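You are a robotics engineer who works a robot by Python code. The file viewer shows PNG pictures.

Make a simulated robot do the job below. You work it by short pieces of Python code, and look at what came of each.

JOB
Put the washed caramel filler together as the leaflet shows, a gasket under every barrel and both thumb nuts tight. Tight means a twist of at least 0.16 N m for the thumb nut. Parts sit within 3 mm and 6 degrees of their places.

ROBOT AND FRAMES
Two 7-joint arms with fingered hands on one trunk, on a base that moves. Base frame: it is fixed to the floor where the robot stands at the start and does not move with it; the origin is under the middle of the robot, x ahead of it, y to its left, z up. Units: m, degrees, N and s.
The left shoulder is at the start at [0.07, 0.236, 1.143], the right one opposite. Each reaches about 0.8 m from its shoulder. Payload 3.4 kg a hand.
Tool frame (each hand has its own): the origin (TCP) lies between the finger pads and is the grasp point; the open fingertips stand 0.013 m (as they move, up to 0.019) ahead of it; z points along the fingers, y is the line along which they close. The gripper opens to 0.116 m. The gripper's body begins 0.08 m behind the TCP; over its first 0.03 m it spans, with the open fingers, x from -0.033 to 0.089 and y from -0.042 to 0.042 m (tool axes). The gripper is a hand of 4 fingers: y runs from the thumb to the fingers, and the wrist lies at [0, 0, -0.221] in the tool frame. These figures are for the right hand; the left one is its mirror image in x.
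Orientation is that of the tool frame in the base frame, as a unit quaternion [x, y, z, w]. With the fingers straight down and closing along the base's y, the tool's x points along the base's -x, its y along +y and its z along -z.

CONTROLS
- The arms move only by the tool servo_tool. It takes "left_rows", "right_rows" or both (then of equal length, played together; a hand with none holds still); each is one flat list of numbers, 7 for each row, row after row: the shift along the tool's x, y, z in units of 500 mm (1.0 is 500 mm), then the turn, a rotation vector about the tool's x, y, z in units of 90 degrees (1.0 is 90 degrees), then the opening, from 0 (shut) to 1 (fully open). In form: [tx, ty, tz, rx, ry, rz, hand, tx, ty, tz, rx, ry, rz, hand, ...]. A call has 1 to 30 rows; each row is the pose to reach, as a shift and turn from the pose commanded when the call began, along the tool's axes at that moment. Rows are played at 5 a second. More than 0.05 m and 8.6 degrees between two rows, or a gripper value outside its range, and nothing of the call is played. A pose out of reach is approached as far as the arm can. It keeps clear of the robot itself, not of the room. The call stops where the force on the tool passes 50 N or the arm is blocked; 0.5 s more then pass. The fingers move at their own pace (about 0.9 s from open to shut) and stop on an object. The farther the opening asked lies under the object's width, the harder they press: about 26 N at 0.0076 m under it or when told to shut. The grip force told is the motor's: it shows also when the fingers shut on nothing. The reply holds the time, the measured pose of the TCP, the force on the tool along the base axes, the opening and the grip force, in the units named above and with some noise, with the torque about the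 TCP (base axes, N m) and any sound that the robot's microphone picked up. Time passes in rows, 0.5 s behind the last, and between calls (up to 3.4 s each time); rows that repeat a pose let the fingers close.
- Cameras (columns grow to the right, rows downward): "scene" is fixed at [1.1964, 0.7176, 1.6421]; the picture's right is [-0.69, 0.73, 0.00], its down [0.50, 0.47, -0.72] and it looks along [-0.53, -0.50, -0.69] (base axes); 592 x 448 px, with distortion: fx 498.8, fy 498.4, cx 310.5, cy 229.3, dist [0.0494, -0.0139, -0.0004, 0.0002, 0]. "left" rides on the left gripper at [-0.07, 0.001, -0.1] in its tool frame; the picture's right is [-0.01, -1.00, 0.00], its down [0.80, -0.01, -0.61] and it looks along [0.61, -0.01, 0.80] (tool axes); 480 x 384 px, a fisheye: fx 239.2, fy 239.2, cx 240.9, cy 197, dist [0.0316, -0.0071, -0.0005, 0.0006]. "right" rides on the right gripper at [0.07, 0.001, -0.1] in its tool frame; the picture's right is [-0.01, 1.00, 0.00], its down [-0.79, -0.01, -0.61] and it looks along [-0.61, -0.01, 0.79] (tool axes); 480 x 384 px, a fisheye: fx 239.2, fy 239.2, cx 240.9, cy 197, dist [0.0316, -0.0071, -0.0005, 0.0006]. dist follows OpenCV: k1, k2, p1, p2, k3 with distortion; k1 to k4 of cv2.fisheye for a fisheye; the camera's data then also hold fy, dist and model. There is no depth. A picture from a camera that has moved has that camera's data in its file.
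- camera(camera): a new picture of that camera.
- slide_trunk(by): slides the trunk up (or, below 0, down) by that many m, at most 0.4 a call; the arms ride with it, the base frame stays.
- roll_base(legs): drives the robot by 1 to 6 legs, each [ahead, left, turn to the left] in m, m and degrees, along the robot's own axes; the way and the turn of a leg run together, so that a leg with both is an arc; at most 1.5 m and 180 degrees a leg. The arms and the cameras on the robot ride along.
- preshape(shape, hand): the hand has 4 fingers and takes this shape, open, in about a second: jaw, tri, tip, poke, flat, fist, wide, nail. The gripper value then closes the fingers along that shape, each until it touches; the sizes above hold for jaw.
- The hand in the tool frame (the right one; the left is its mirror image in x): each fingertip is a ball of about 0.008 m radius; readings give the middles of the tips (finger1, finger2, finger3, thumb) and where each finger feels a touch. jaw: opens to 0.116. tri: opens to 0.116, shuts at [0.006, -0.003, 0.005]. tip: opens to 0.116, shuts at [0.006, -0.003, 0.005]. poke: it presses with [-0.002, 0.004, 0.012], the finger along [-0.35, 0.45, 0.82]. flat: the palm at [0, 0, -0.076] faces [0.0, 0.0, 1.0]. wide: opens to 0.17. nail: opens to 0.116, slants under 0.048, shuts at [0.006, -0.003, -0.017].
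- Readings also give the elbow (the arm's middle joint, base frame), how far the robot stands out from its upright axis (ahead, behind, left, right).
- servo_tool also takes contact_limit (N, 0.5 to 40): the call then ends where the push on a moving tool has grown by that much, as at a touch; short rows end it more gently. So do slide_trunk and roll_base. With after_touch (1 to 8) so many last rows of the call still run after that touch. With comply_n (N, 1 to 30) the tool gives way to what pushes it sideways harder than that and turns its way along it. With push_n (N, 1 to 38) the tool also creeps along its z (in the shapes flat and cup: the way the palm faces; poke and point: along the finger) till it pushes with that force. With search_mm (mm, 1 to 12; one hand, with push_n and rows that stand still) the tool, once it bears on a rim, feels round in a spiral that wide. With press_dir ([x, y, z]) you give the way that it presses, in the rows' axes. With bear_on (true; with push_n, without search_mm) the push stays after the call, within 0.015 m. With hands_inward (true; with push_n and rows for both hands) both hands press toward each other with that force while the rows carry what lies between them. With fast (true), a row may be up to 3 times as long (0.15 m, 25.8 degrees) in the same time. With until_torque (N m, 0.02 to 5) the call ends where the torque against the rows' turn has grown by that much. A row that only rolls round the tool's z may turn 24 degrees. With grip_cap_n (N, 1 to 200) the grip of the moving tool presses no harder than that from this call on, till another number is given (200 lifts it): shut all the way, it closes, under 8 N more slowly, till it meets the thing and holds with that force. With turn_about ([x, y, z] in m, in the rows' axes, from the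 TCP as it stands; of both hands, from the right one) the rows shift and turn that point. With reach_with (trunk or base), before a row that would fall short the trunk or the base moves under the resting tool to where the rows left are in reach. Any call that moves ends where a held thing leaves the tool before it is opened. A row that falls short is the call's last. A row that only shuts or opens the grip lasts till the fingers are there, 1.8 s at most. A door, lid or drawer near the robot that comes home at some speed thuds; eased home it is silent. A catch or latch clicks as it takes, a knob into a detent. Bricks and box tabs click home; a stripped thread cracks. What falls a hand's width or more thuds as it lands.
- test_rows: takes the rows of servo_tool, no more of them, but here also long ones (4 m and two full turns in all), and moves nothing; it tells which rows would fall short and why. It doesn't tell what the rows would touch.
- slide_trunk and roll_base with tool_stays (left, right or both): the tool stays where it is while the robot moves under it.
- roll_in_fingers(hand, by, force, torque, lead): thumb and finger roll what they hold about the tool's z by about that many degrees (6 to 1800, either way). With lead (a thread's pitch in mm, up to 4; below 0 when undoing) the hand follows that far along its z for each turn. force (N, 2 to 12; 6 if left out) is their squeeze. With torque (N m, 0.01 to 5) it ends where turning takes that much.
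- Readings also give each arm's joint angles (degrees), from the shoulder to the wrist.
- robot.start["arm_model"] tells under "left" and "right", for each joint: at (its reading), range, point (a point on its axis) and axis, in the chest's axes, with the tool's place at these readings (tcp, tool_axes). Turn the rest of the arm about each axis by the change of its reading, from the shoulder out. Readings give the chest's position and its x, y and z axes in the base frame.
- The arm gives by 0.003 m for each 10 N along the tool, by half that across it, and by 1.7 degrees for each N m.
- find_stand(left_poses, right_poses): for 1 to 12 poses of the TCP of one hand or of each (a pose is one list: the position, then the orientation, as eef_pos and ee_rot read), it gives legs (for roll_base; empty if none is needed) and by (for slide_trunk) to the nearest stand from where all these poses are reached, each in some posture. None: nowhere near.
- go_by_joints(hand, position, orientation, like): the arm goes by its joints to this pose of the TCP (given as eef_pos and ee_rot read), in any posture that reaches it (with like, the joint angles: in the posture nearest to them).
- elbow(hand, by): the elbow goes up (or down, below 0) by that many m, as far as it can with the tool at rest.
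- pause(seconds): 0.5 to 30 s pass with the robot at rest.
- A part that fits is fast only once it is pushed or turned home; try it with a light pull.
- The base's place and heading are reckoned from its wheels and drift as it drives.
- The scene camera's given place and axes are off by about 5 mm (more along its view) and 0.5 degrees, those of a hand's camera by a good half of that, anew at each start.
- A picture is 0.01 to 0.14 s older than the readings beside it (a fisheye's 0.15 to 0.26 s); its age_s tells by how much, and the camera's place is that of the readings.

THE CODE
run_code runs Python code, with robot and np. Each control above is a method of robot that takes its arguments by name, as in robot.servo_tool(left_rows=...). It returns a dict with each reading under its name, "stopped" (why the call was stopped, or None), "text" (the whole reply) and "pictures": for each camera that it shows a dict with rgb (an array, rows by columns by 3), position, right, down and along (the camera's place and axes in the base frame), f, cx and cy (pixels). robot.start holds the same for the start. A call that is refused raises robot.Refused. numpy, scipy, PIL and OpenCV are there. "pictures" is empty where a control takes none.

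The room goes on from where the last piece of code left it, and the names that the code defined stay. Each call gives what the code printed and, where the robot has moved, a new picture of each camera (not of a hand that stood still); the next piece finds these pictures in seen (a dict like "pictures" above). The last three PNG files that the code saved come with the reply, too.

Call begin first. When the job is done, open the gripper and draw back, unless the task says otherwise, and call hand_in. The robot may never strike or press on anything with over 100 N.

Request:
begin()

```text
The code runs in /workdir/runs/start0.
t: 0.0
left_eef_pos: [0.3901, 0.132, 1.0478]
left_ee_rot: [0.0, 1.0, 0.0, -0.001]
left_contact_force: [-0.3, -0.9, 0.4]
left_moment: [-0.01, 0.02, 0.01]
left_grip_width: 0.1159
left_finger_force: 0.0
left_shape: jaw
left_fingertips: [[-0.019, 0.0654, 0.0054], [0.0188, 0.066, 0.0048], [0.0192, -0.0666, 0.0051], [-0.0187, -0.0655, 0.0054]]
left_joint angles: [84.8, 39.5, -60.6, 115.7, -82.0, 115.2, -13.1]
left_elbow: [0.2946, 0.3905, 1.1374]
right_eef_pos: [0.391, -0.1291, 1.1089]
right_ee_rot: [0.0, 1.0, 0.0, -0.001]
right_contact_force: [-0.7, -0.7, -0.3]
right_moment: [-0.01, 0.01, 0.0]
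right_grip_width: 0.1157
right_finger_force: 0.1
right_shape: jaw
right_fingertips: [[0.0191, 0.0663, 0.0054], [-0.0191, 0.0655, 0.0048], [-0.0182, -0.0665, 0.005], [0.0193, -0.0659, 0.0047]]
right_joint angles: [100.0, 38.3, -66.3, 108.4, 108.3, -115.2, -14.0]
right_elbow: [0.2941, -0.3853, 1.1939]
trunk travel left (down, up): [-0.65, 0.29]
robot x, y, heading: [0.0005, 0.0017, -0.1]
stands out: [0.485, 0.263, 0.463, 0.455]
chest position: [0.004, 0.0002, 1.1435]
chest axes: [[1.0, 0.0, -0.0028], [0.0, 1.0, 0.0], [0.0028, 0.0, 1.0]]
at 0 s; pictures: scene, right, left
```

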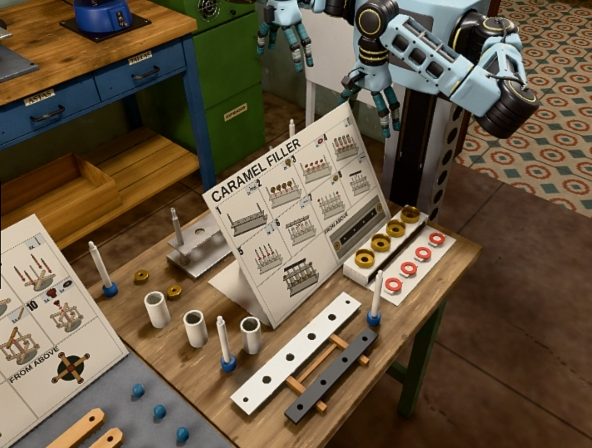

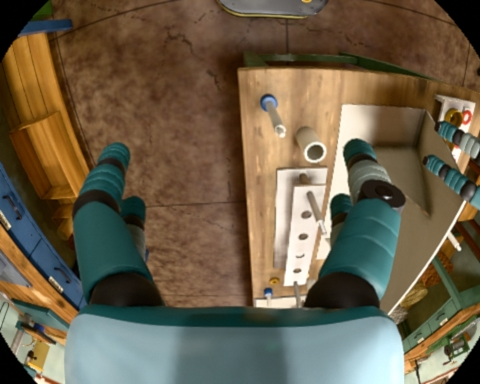

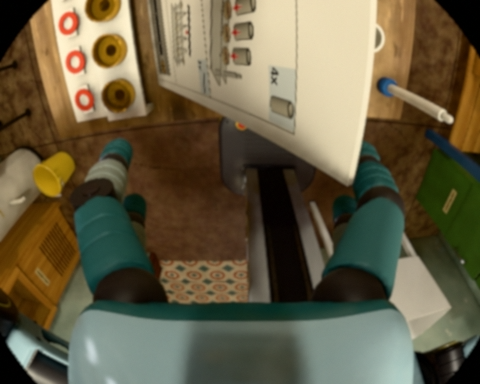

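```python
from PIL import Image
import cv2, os
print(os.getcwd())
print(robot.start.keys())
P=robot.start['pictures']
for k in P:
    print(k, {kk:(v if kk!='rgb' else v.shape) for kk,v in P[k].items()})
print(robot.start['arm_model'])
def crop(img,x0,y0,x1,y1,s,name):
    im=Image.fromarray(np.asarray(img).astype(np.uint8)).crop((x0,y0,x1,y1))
    im=im.resize((int((x1-x0)*s),int((y1-y0)*s)),Image.LANCZOS); im.save(name)
crop(P['scene']['rgb'],190,90,410,340,5,'a.png')
crop(P['scene']['rgb'],60,100,490,448,3,'b.png')
```

```text
/workdir/runs/start0
dict_keys(['stopped', 'text', 't', 'left_eef_pos', 'left_ee_rot', 'left_contact_force', 'left_moment', 'left_grip_width', 'left_finger_force', 'left_shape', 'left_fingertips', 'left_joint angles', 'left_elbow', 'right_eef_pos', 'right_ee_rot', 'right_contact_force', 'right_moment', 'right_grip_width', 'right_finger_force', 'right_shape', 'right_fingertips', 'right_joint angles', 'right_elbow', 'trunk travel left (down, up)', 'robot x, y, heading', 'stands out', 'chest position', 'chest axes', 'pictures', 'arm_model'])
scene {'position': array([1.1964, 0.7176, 1.6421]), 'right': array([-0.6879,  0.7258,  0.    ]), 'down': array([ 0.5008,  0.4747, -0.7238]), 'along': array([-0.5253, -0.4979, -0.69  ]), 'f': 498.8, 'cx': 310.5, 'cy': 229.3, 'fy': 498.4, 'dist': array([ 0.0494, -0.0139, -0.0004,  0.0002,  0.    ]), 'model': 'radial', 'age_s': 0.067, 'rgb': (448, 592, 3)}
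right {'position': array([ 0.3215, -0.1279,  1.2083]), 'right': array([ 8.6e-03,  1.0e+00, -7.0e-04]), 'down': array([ 0.7961, -0.0065,  0.6052]), 'along': array([ 0.6051, -0.0058, -0.7961]), 'f': 239.2, 'cx': 240.9, 'cy': 197.0, 'fy': 239.2, 'dist': array([ 0.0316, -0.0071, -0.0005,  0.0006]), 'model': 'fisheye', 'age_s': 0.247, 'rgb': (384, 480, 3)}
left {'position': array([0.4598, 0.1335, 1.1452]), 'right': array([ 8.4e-03, -1.0e+00, -4.0e-04]), 'down': array([-0.7945, -0.007 ,  0.6072]), 'along': array([-0.6072, -0.0048, -0.7945]), 'f': 239.2, 'cx': 240.9, 'cy': 197.0, 'fy': 239.2, 'dist': array([ 0.0316, -0.0071, -0.0005,  0.0006]), 'model': 'fisheye', 'age_s': 0.247, 'rgb': (384, 480, 3)}
{'left': {'at': [84.81, 39.54, -60.56, 115.7, -82.0, 115.2, -13.12], 'range': [[-66.0, 170.0], [-23.0, 147.0], [-147.0, 147.0], [2.0, 144.0], [-164.0, 164.0], [-115.0, 115.0], [-172.0, 172.0]], 'point': [[0.0668, 0.1692, 0.0003], [0.0668, 0.2361, 0.0003], [0.1299, 0.2883, -0.0053], [0.294, 0.3909, -0.0056], [0.341, 0.3135, 0.0396], [0.383, 0.1316, 0.1276], [0.3832, 0.1316, 0.0726]], 'axis': [[0.0, -1.0, 0.0], [0.0878, 0.0, 0.9961], [-0.7682, -0.6367, 0.0677], [0.2352, -0.379, -0.895], [-0.2034, 0.8813, -0.4266], [0.9739, 0.2269, 0.0043], [-0.0045, 0.0, 1.0]], 'slides': [False, False, False, False, False, False, False], 'tcp': [0.384, 0.1316, -0.0938], 'tool_axes': [[-1.0, 0.0, -0.0045], [0.0, 1.0, 0.0], [0.0045, 0.0, -1.0]]}, 'right': {'at': [100.04, 38.26, -66.32, 108.43, 108.33, -115.18, -14.03], 'range': [[-66.0, 170.0], [-23.0, 147.0], [-147.0, 147.0], [2.0, 144.0], [-164.0, 164.0], [-115.0, 115.0], [-172.0, 172.0]], 'point': [[0.0668, -0.1692, 0.0003], [0.0668, -0.2361, 0.0003], [0.1302, -0.2869, 0.0117], [0.2922, -0.3849, 0.0525], [0.3387, -0.3099, 0.1022], [0.3837, -0.1287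, 0.1902], [0.3839, -0.1287, 0.1352]], 'axis': [[0.0, -1.0, 0.0], [0.177, 0.0, -0.9842], [0.7728, -0.6192, 0.139], [-0.4069, -0.3154, 0.8573], [0.2176, 0.878, 0.4264], [0.9701, -0.2426, 0.0044], [0.0045, -0.0001, -1.0]], 'slides': [False, False, False, False, False, False, False], 'tcp': [0.3846, -0.1287, -0.0312], 'tool_axes': [[-1.0, 0.0001, -0.0045], [0.0001, 1.0, -0.0001], [0.0045, -0.0001, -1.0]]}}
at 0 s; pictures: a.png, b.png
```

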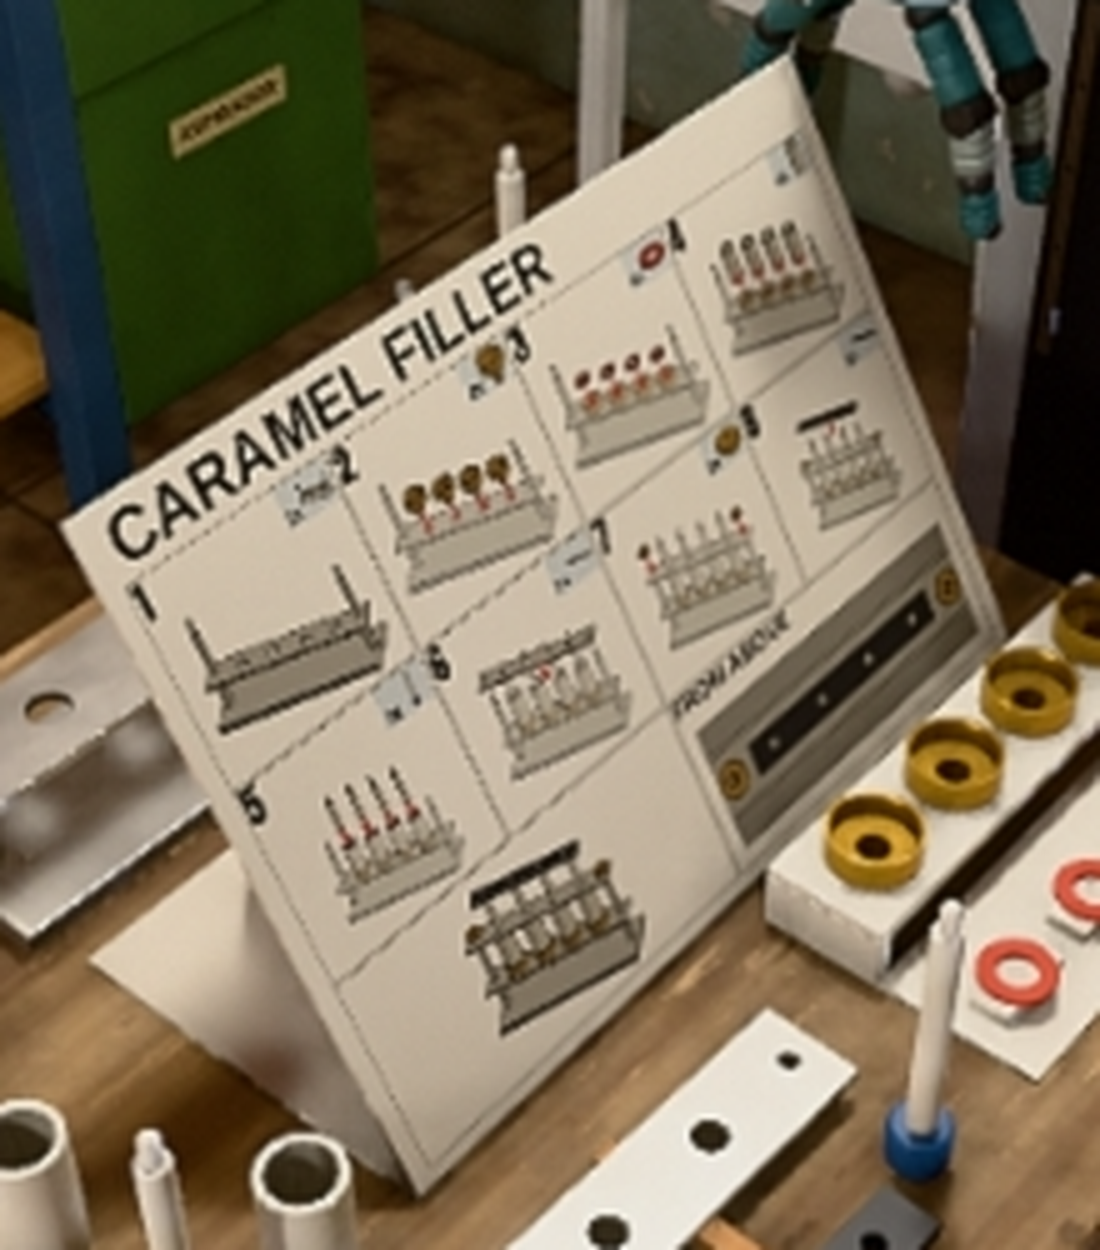

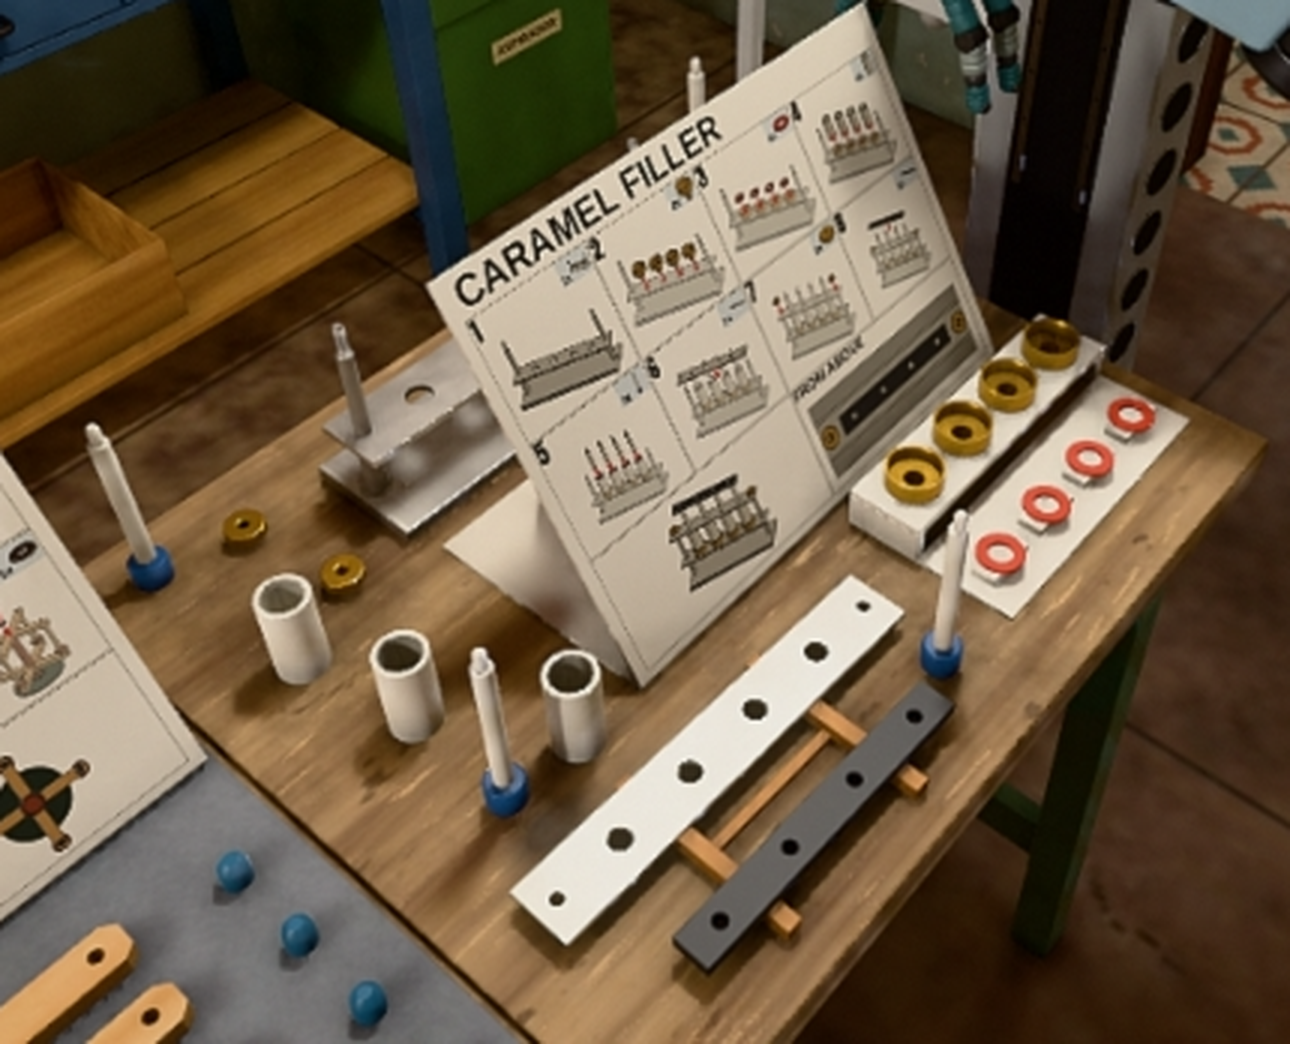

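```python
from scipy.spatial.transform import Rotation as Rot
from scipy.optimize import least_squares
def camR(c): return np.array([c['right'],c['down'],c['along']],float).T
def Kof(c): return np.array([[c['f'],0,c['cx']],[0,c.get('fy',c['f']),c['cy']],[0,0,1.]])
def ray(c,uv):
    uv=np.array(uv,float).reshape(-1,1,2)
    if c['model']=='fisheye':
        x=(uv[:,0,0]-c['cx'])/c['f']; y=(uv[:,0,1]-c['cy'])/c['fy']
        td=np.hypot(x,y); th=td.copy(); k=c['dist']
        for _ in range(12):
            t2=th*th
            f=th*(1+k[0]*t2+k[1]*t2**2+k[2]*t2**3+k[3]*t2**4)-td
            df=1+3*k[0]*t2+5*k[1]*t2**2+7*k[2]*t2**3+9*k[3]*t2**4
            th-=f/df
        s=np.sin(th)/np.maximum(td,1e-12)
        d=np.stack([x*s,y*s,np.cos(th)],1)
    else:
        n=cv2.undistortPoints(uv,Kof(c),np.array(c['dist'],float)).reshape(-1,2)
        d=np.c_[n,np.ones(len(n))]
    d=d@camR(c).T
    d/=np.linalg.norm(d,axis=1,keepdims=True)
    return d[0] if len(d)==1 else d
def proj(c,p):
    p=np.array(p,float); one=p.ndim==1; p=p.reshape(-1,3)
    q=(p-np.array(c['position']))@camR(c)
    if c['model']=='fisheye':
        r=np.hypot(q[:,0],q[:,1]); th=np.arctan2(r,q[:,2]); k=c['dist']; t2=th*th
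        td=th*(1+k[0]*t2+k[1]*t2**2+k[2]*t2**3+k[3]*t2**4)
        s=td/np.maximum(r,1e-12)
        uv=np.stack([c['cx']+c['f']*q[:,0]*s,c['cy']+c['fy']*q[:,1]*s],1)
    else:
        x=q[:,0]/q[:,2]; y=q[:,1]/q[:,2]; r2=x*x+y*y; k=c['dist']
        m=1+k[0]*r2+k[1]*r2**2+k[4]*r2**3
        xd=x*m+2*k[2]*x*y+k[3]*(r2+2*x*x); yd=y*m+k[2]*(r2+2*y*y)+2*k[3]*x*y
        uv=np.stack([c['cx']+c['f']*xd,c['cy']+c['fy']*yd],1)
    return uv[0] if one else uv
def onz(c,uv,z):
    d=ray(c,uv); o=np.array(c['position'])
    if d.ndim==1: return o+d*(z-o[2])/d[2]
    return o+d*((z-o[2])/d[:,2])[:,None]
def tri(obs):
    A=np.zeros((3,3));b=np.zeros(3)
    for c,uv in obs:
        d=ray(c,uv);M=np.eye(3)-np.outer(d,d);A+=M;b+=M@np.array(c['position'])
    p=np.linalg.solve(A,b)
    return p,[np.round(proj(c,p)-uv,1).tolist() for c,uv in obs]
from PIL import ImageDraw
def zoom(c,x0,y0,x1,y1,s,name,grid=20,pts=None,gamma=1.0):
    img=np.asarray(c['rgb']).astype(np.uint8)
    if gamma!=1: img=(255*(img/255.)**gamma).astype(np.uint8)
    x0,y0,x1,y1=[int(v) for v in (x0,y0,x1,y1)]
    im=Image.fromarray(img).crop((x0,y0,x1,y1)).resize((int((x1-x0)*s),int((y1-y0)*s)),Image.BICUBIC)
    d=ImageDraw.Draw(im)
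    if grid:
        for x in range((x0//grid+1)*grid,x1,grid):
            X=(x-x0+.5)*s; d.line([X,0,X,8],fill=(255,255,0)); d.text((X+2,8),str(x),fill=(255,255,0))
            for y in range((y0//grid+1)*grid,y1,grid):
                Y=(y-y0+.5)*s; d.line([X-2,Y,X+2,Y],fill=(0,255,255)); d.line([X,Y-2,X,Y+2],fill=(0,255,255))
        for y in range((y0//grid+1)*grid,y1,grid):
            Y=(y-y0+.5)*s; d.line([0,Y,8,Y],fill=(255,255,0)); d.text((10,Y-5),str(y),fill=(255,255,0))
    if pts is not None:
        for u,v in np.array(pts).reshape(-1,2):
            X=(u-x0+.5)*s;Y=(v-y0+.5)*s; d.ellipse([X-1.5,Y-1.5,X+1.5,Y+1.5],fill=(255,0,255))
    if name: im.save(name)
    return im
np.set_printoptions(precision=4,suppress=True,linewidth=160)
S0,R0,L0=P['scene'],P['right'],P['left']
zoom(R0,220,40,480,330,4,'a.png')
zoom(L0,20,0,480,220,3,'b.png')
zoom(S0,60,90,500,448,3,'c.png')
```

```text
at 0 s; pictures: a.png, b.png, c.png
```

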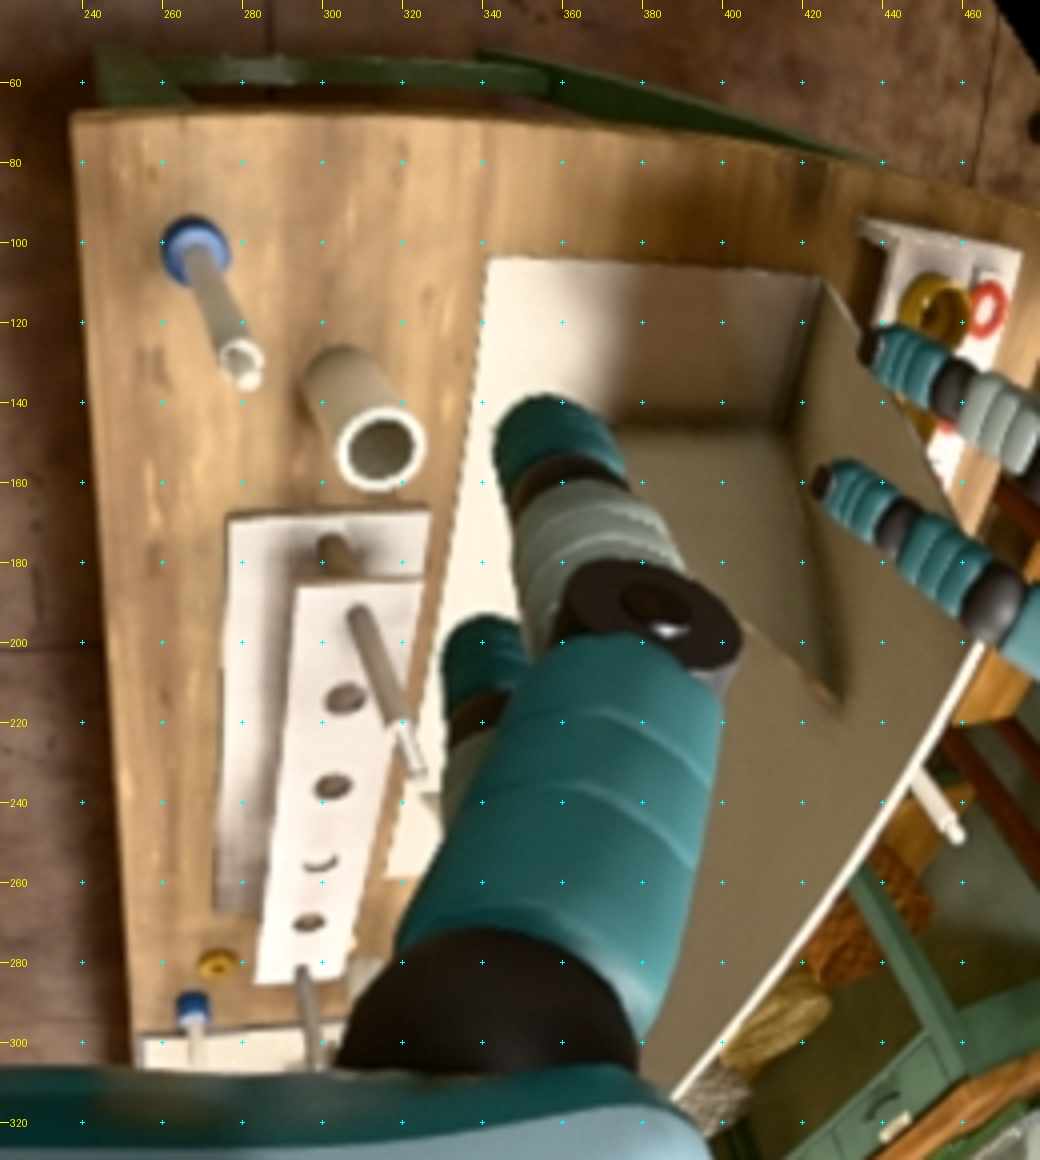

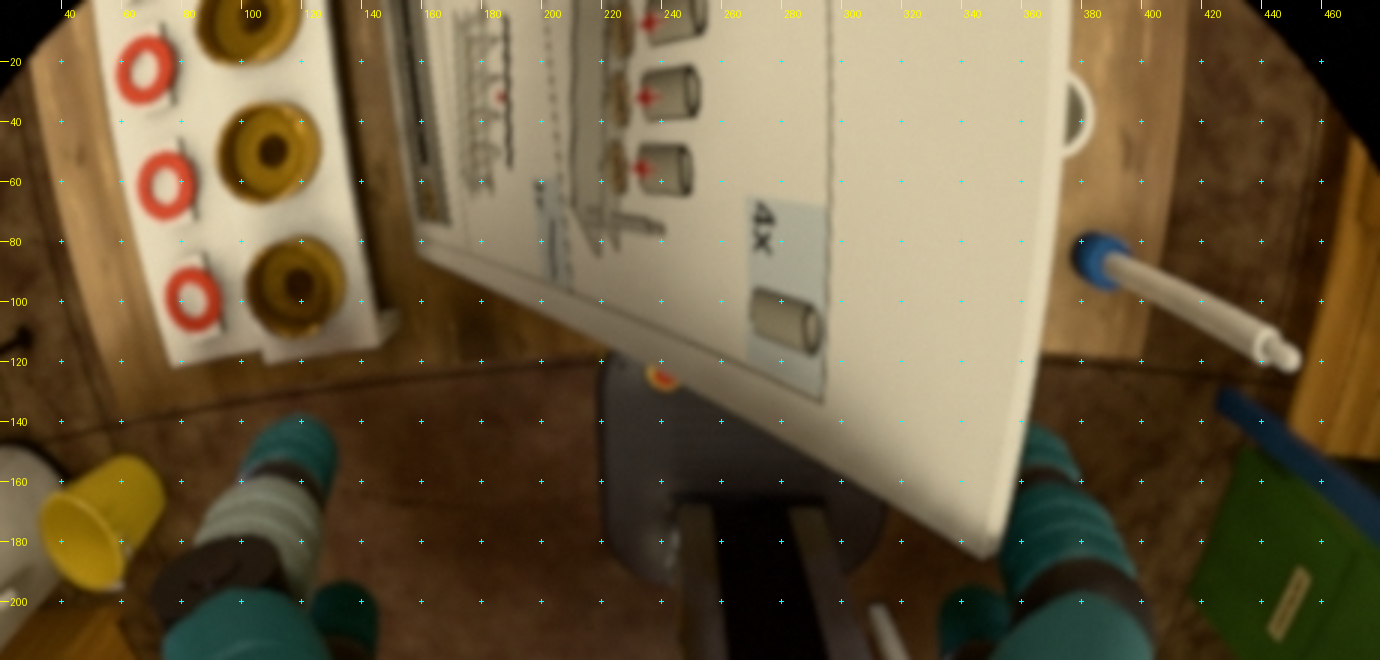

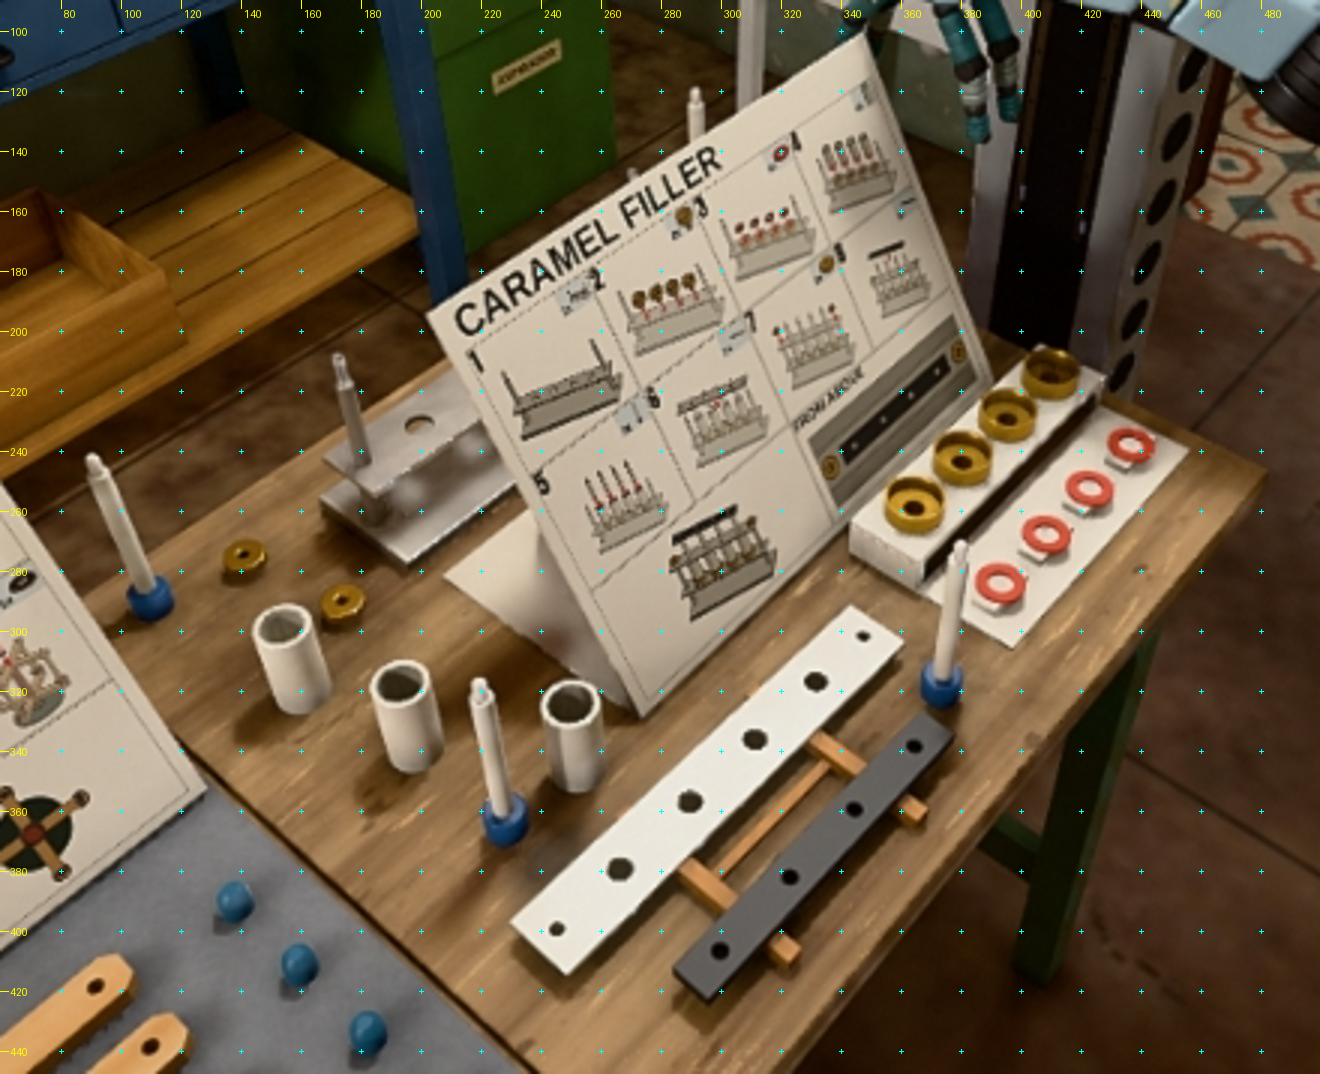

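```python
print('leaflet top near',tri([(S0,(347.5,101)),(L0,(350,185))]))
print('leaflet bottom near',tri([(S0,(390,218)),(L0,(159,85)),(R0,(425,109))]))
print('gasket1',tri([(S0,(436.5,237.5)),(L0,(84,99)),(R0,(465.5,116.5))]))
print('noz1',tri([(S0,(410,213)),(L0,(118,95)),(R0,(453,118))]))
print('piston tip',tri([(S0,(291.3,119.5)),(L0,(449,119)),(R0,(281,133))]))
print('stud far tip',tri([(S0,(172.3,208)),(R0,(300,310))]))
print('stud near tip',tri([(S0,(270.5,147)),(R0,(324,232))]))
print('nut',tri([(S0,(141,274)),(R0,(274,280.5))]))
print('hole4',tri([(S0,(199.5,230.5)),(R0,(296.5,270))]))
print('mat corner',tri([(S0,(455.5,239.5)),(L0,(77,122)),(R0,(474.5,102))]))
print('easel corner',tri([(S0,(207.5,281)),(R0,(316,258.5))]))
print('base corner',tri([(S0,(166,255)),(R0,(273.5,267))]))
```

```text
leaflet top near (array([0.4226, 0.0984, 1.0888]), [[0.8, 0.1], [5.4, -2.6]])
leaflet bottom near (array([0.4047, 0.2388, 0.8168]), [[1.0, 0.5], [4.7, -2.2], [2.5, 0.2]])
gasket1 (array([0.3981, 0.3615, 0.827 ]), [[-0.5, 0.9], [2.7, -0.4], [2.3, 0.5]])
noz1 (array([0.4017, 0.2848, 0.8577]), [[-0.5, 1.1], [3.4, 0.0], [2.6, 0.6]])
piston tip (array([ 0.4192, -0.0836,  0.9606]), [[0.9, 1.7], [5.4, 0.9], [0.9, -1.5]])
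stud far tip (array([ 0.8326, -0.003 ,  0.9719]), [[3.3, 1.9], [-2.3, 2.4]])
stud near tip (array([ 0.5569, -0.0143,  0.9824]), [[0.5, 0.1], [-0.7, 0.6]])
nut (array([ 0.9261, -0.0387,  0.8232]), [[1.5, 0.8], [-0.9, 0.8]])
hole4 (array([ 0.7884, -0.002 ,  0.8831]), [[0.8, 0.4], [-0.6, 0.6]])
mat corner (array([0.3615, 0.3929, 0.8165]), [[0.0, 0.6], [3.1, -1.2], [2.3, 0.6]])
easel corner (array([0.8365, 0.0722, 0.8143]), [[0.9, 0.3], [-0.6, 0.5]])
base corner (array([ 0.8566, -0.0467,  0.8237]), [[1.4, 0.7], [-1.0, 0.9]])
at 0 s; pictures: none, as the robot has not moved
```

```python
ST={'last':robot.start}
OP={'left':1.0,'right':1.0}
def upd(r):
    d=dict(ST['last']); d.update({k:v for k,v in r.items() if k!='pictures'}); ST['last']=d; return r
def pose(h):
    r=ST['last']; return np.array(r[h+'_eef_pos'],float),Rot.from_quat(r[h+'_ee_rot'])
def brief(h=None):
    r=ST['last']
    for hh in ([h] if h else ['left','right']):
        p,R=pose(hh)
        print(hh,'p',p,'z',R.as_matrix()[:,2].round(3),'y',R.as_matrix()[:,1].round(3),'F',r[hh+'_contact_force'],'M',r[hh+'_moment'],'w',r[hh+'_grip_width'],'ff',r[hh+'_finger_force'],'q',r[hh+'_joint angles'],'stop',r['stopped'])
def mkrows(h,pts,op=None,step=0.03,ast=7.0,ease=True,start=None):
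    p0,R0=pose(h) if start is None else start
    op=OP[h] if op is None else op
    rows=[];pa,Ra=p0,R0
    for pb,Rb in pts:
        pb=pa if pb is None else np.array(pb,float); Rb=Ra if Rb is None else Rb
        rv=(Ra.inv()*Rb).as_rotvec()
        n=max(1,int(np.ceil(max(np.linalg.norm(pb-pa)/step,np.degrees(np.linalg.norm(rv))/ast))))
        ts=list(np.arange(1,n+1)/n)
        if ease and n>=2: ts=[0.35/n]+ts[:-1]+[1-0.35/n,1.0]
        for t in ts:
            p=pa+(pb-pa)*t;R=Ra*Rot.from_rotvec(rv*t)
            rows.append(list(R0.inv().apply(p-p0)/0.5)+list((R0.inv()*R).as_rotvec(degrees=True)/90)+[op])
        pa,Ra=pb,Rb
    return rows
def flat(rows): return [float(v) for r in rows for v in r]
def servo(h,rows,**kw):
    r=upd(robot.servo_tool(**{h+'_rows':flat(rows)},**kw)); OP[h]=rows[-1][6]; return r
def move(h,p=None,R=None,op=None,step=0.03,ast=7.0,hold=0,v=True,**kw):
    p=pose(h)[0] if p is None else np.array(p,float); R=pose(h)[1] if R is None else R
    for it in range(6):
        rows=mkrows(h,[(p,R)],op,step,ast)
        rows+= [rows[-1]]*hold
        more=len(rows)>30
        r=servo(h,rows[:24] if more else rows,**kw)
        if r['stopped'] or not more: break
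    e=np.linalg.norm(pose(h)[0]-p); ea=np.degrees((pose(h)[1].inv()*R).magnitude())
    if v or r['stopped'] or e>0.004 or ea>2: print('  move err %.4f %.1f'%(e,ea),end=' '); brief(h)
    return r
def rel(h,d,**kw): return move(h,pose(h)[0]+np.array(d,float),**kw)
def down(yaw=0,tilt=0,tdir=0):
    # fingers down, yaw about base z; then the fingers lean by tilt toward the base direction tdir
    R=Rot.from_euler('z',yaw,degrees=True)*Rot.from_quat([0,1,0,0])
    ax=np.array([np.sin(np.radians(tdir)),-np.cos(np.radians(tdir)),0])
    return Rot.from_rotvec(ax*np.radians(tilt))*R
def cam(n):
    r=robot.camera(camera=n); c=r['pictures'][n]; c=dict(c)
    if 'left_eef_pos' in r: upd(r)
    if n!='scene': c['tp'],c['tR']=pose(n)
    return c
r=rel('left',[-0.06,0,0],step=0.015)
print(r['text'])
r=upd(robot.slide_trunk(by=0.2)); print(r['text'])
```

```text
  move err 0.0023 0.0 left p [0.3287 0.1302 1.0477] z [-0.002  0.    -1.   ] y [0. 1. 0.] F [-0.6, 0.5, 0.1] M [-0.03, -0.02, 0.01] w 0.1159 ff 0.1 q [98.5, 47.2, -72.1, 128.2, -70.1, 104.9, -5.3] stop None
t: 2.4
left_eef_pos: [0.3287, 0.1302, 1.0477]
left_ee_rot: [0.0, 1.0, 0.0, -0.001]
left_contact_force: [-0.6, 0.5, 0.1]
left_moment: [-0.03, -0.02, 0.01]
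left_grip_width: 0.1159
left_finger_force: 0.1
left_shape: jaw
left_fingertips: [[-0.019, 0.0654, 0.0054], [0.0188, 0.066, 0.0048], [0.0192, -0.0666, 0.0051], [-0.0187, -0.0655, 0.0054]]
left_joint angles: [98.5, 47.2, -72.1, 128.2, -70.1, 104.9, -5.3]
left_elbow: [0.2723, 0.4197, 1.1816]
right_eef_pos: [0.3907, -0.1289, 1.1088]
right_ee_rot: [0.0, 1.0, 0.0, -0.001]
right_contact_force: [-0.5, -0.5, 0.0]
right_moment: [0.01, -0.02, 0.0]
right_grip_width: 0.1157
right_finger_force: 0.0
right_shape: jaw
right_fingertips: [[0.0191, 0.0663, 0.0054], [-0.0191, 0.0655, 0.0048], [-0.0182, -0.0665, 0.005], [0.0193, -0.0659, 0.0047]]
right_joint angles: [100.1, 38.2, -66.3, 108.3, 108.4, -115.3, -14.0]
right_elbow: [0.2975, -0.3888, 1.1937]
left joints allow a turn about the tool's z of: [170.0, -180.0]
trunk travel left (down, up): [-0.65, 0.29]
robot x, y, heading: [0.0005, 0.0017, -0.1]
stands out: [0.434, 0.263, 0.486, 0.455]
chest position: [0.0032, -0.0001, 1.1423]
chest axes: [[1.0, 0.0, -0.0026], [0.0, 1.0, -0.0001], [0.0026, 0.0001, 1.0]]
t: 5.3
left_eef_pos: [0.3277, 0.1317, 1.2465]
left_ee_rot: [0.0, 1.0, 0.0, -0.001]
left_contact_force: [-0.3, -0.7, -0.9]
left_moment: [0.01, 0.01, -0.01]
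left_grip_width: 0.1159
left_finger_force: 0.0
left_shape: jaw
left_fingertips: [[-0.019, 0.0654, 0.0054], [0.0188, 0.066, 0.0048], [0.0192, -0.0666, 0.0051], [-0.0187, -0.0655, 0.0054]]
left_joint angles: [98.1, 47.3, -72.1, 128.6, -70.3, 104.8, -5.2]
left_elbow: [0.2688, 0.4188, 1.3824]
right_eef_pos: [0.3906, -0.1298, 1.3091]
right_ee_rot: [0.0, 1.0, 0.0, -0.001]
right_contact_force: [0.3, 0.0, 0.0]
right_moment: [0.03, 0.01, 0.01]
right_grip_width: 0.1157
right_finger_force: 0.1
right_shape: jaw
right_fingertips: [[0.0191, 0.0663, 0.0054], [-0.0191, 0.0655, 0.0048], [-0.0182, -0.0665, 0.005], [0.0193, -0.0659, 0.0047]]
right_joint angles: [99.8, 38.3, -66.4, 108.6, 108.2, -115.0, -14.0]
right_elbow: [0.293, -0.3849, 1.3944]
trunk travel left (down, up): [-0.85, 0.09]
robot x, y, heading: [0.0005, 0.0017, -0.1]
stands out: [0.434, 0.263, 0.487, 0.455]
chest position: [0.0031, 0.0007, 1.3454]
chest axes: [[1.0, 0.0, -0.0024], [0.0, 1.0, -0.0001], [0.0024, 0.0001, 1.0]]
at 5 s; pictures: scene, right, left
```

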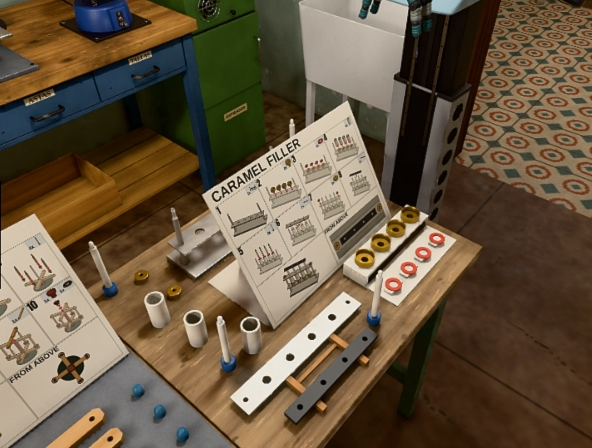

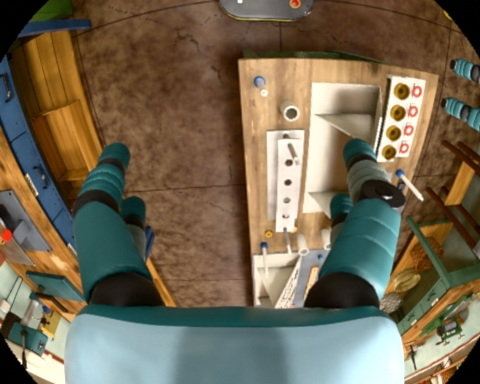

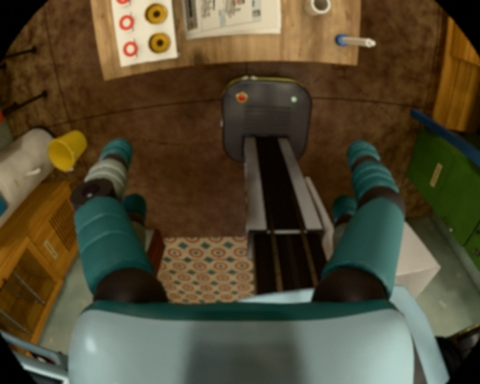

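```python
def ortho(c,x0,x1,y0,y1,z,res,name=None,grid=0.1,gamma=1.0):
    # image: up = +x, left = +y
    xs=np.arange(x1,x0,-res); ys=np.arange(y1,y0,-res)
    X,Y=np.meshgrid(xs,ys,indexing='ij')
    Pp=np.stack([X.ravel(),Y.ravel(),np.full(X.size,z)],1)
    uv=proj(c,Pp).astype(np.float32)
    q=(Pp-np.array(c['position']))@camR(c)
    if c['model']!='fisheye': uv[(q[:,2]<=0)|(np.hypot(q[:,0],q[:,1])>q[:,2])]=-10
    img=cv2.remap(np.asarray(c['rgb']).astype(np.uint8),uv[:,0].reshape(X.shape),uv[:,1].reshape(X.shape),cv2.INTER_CUBIC)
    if gamma!=1: img=(255*(img/255.)**gamma).astype(np.uint8)
    im=Image.fromarray(img); d=ImageDraw.Draw(im)
    if grid:
        for x in np.arange(np.ceil(x0/grid)*grid,x1,grid):
            v=(x1-x)/res; d.text((2,v-5),'%.3g'%round(x,4),fill=(255,255,0))
            for y in np.arange(np.ceil(y0/grid)*grid,y1,grid):
                u=(y1-y)/res; d.line([u-2,v,u+2,v],fill=(0,255,255)); d.line([u,v-2,u,v+2],fill=(0,255,255))
        for y in np.arange(np.ceil(y0/grid)*grid,y1,grid):
            d.text(((y1-y)/res-8,2),'%.3g'%round(y,4),fill=(255,255,0))
    if name: im.save(name)
    return im
R1,L1,S1=seen['right'],seen['left'],seen['scene']
ortho(R1,-0.5,2.0,-1.6,1.6,0,0.003,'a.png',grid=0.2,gamma=0.7)
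ortho(L1,-1.5,1.0,-1.6,1.6,0,0.003,'b.png',grid=0.2,gamma=0.7)
ortho(R1,0.0,1.6,-1.4,0.8,0.815,0.002,'c.png',grid=0.1,gamma=0.8)
```

```text
at 5 s; pictures: a.png, b.png, c.png
```

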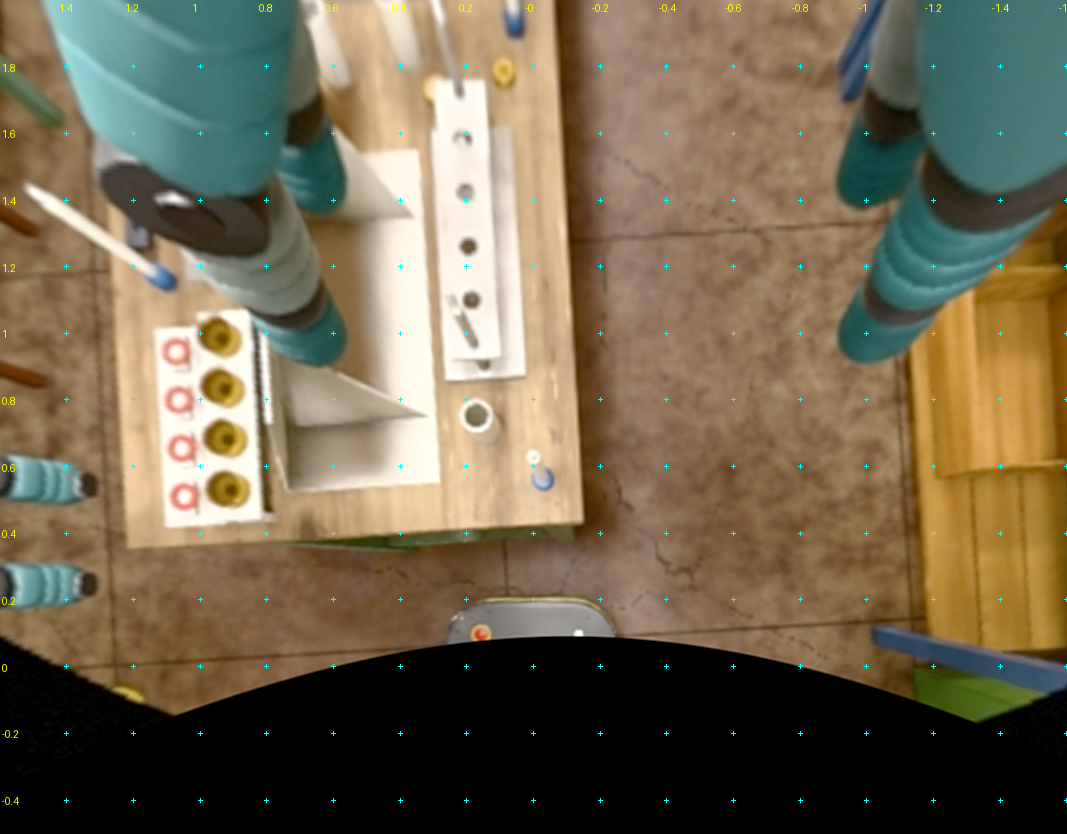

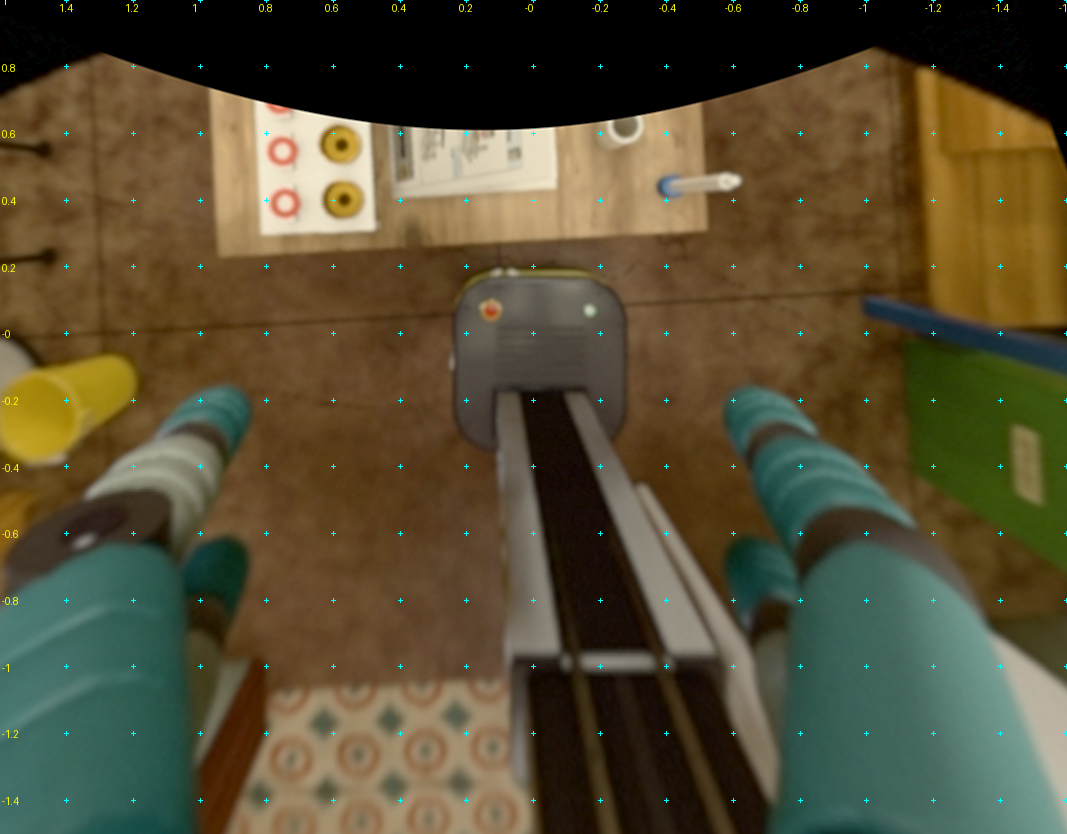

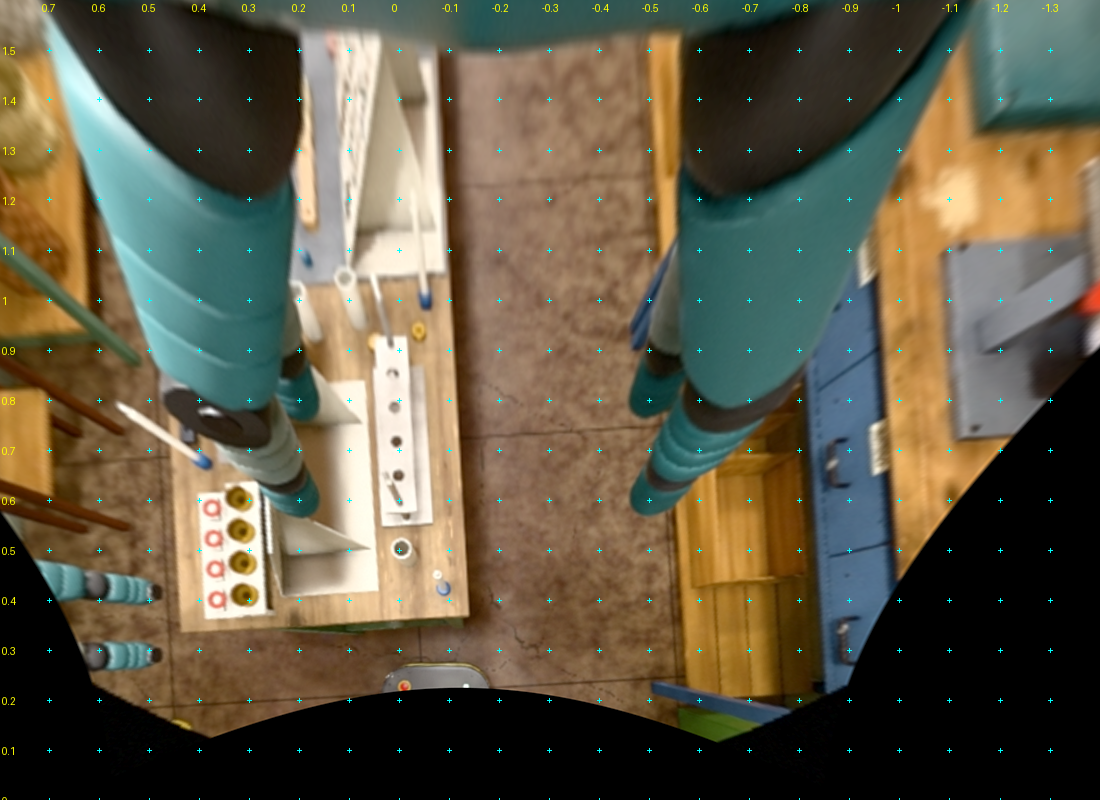

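```python
VIEWS={'left':[],'right':[]}
def shot(h,wait=0.5):
    if wait: upd(robot.pause(seconds=wait))
    c=cam(h); c['base']=list(ST['last']['robot x, y, heading']); VIEWS[h].append(c); return c
def rectify(c,o,ex,ey,w,h,res,name=None,gamma=1.0):
    us=np.arange(0,w,res); vs=np.arange(0,h,res)
    U,V=np.meshgrid(us,vs)
    Pp=np.array(o)+U.reshape(-1,1)*np.array(ex)+V.reshape(-1,1)*np.array(ey)
    uv=proj(c,Pp).astype(np.float32)
    img=cv2.remap(np.asarray(c['rgb']).astype(np.uint8),uv[:,0].reshape(U.shape),uv[:,1].reshape(U.shape),cv2.INTER_CUBIC)
    if gamma!=1: img=(255*(img/255.)**gamma).astype(np.uint8)
    im=Image.fromarray(img)
    if name: im.save(name)
    return im
ex=-np.array([np.cos(0.04),np.sin(0.04),0]); ey=np.array([-0.018,0.46,-0.888]); o=np.array([0.4226,0.0984,1.0888])-ex*0.44-ey*0.01
move('left',[0.45,0.28,1.2],down(90,0))
move('left',[0.52,0.29,1.05],down(90,20,-90))
c=shot('left'); print(robot.camera(camera='left').keys())
rectify(c,o,ex,ey,0.46,0.33,0.0004,'a.png')
```

```text
move err 0.0016 0.3 left p [0.4511 0.279  1.2007] z [-0.003  0.003 -1.   ] y [-1.     0.003  0.003] F [0.5, -0.1, -0.3] M [0.01, 0.05, -0.01] w 0.1159 ff 0.1 q [94.8, 63.1, -81.4, 107.3, -84.1, 101.8, 44.8] stop None
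  move err 0.0025 0.3 left p [0.5201 0.2923 1.0509] z [-0.    -0.345 -0.938] y [-1.     0.003 -0.   ] F [0.3, 0.1, 0.4] M [0.01, -0.01, 0.0] w 0.1159 ff 0.0 q [74.3, 59.3, -82.5, 82.0, -77.9, 75.6, 18.9] stop None
dict_keys(['stopped', 'text', 'taken', 'pictures'])
at 12 s; pictures: scene, left, a.png
```

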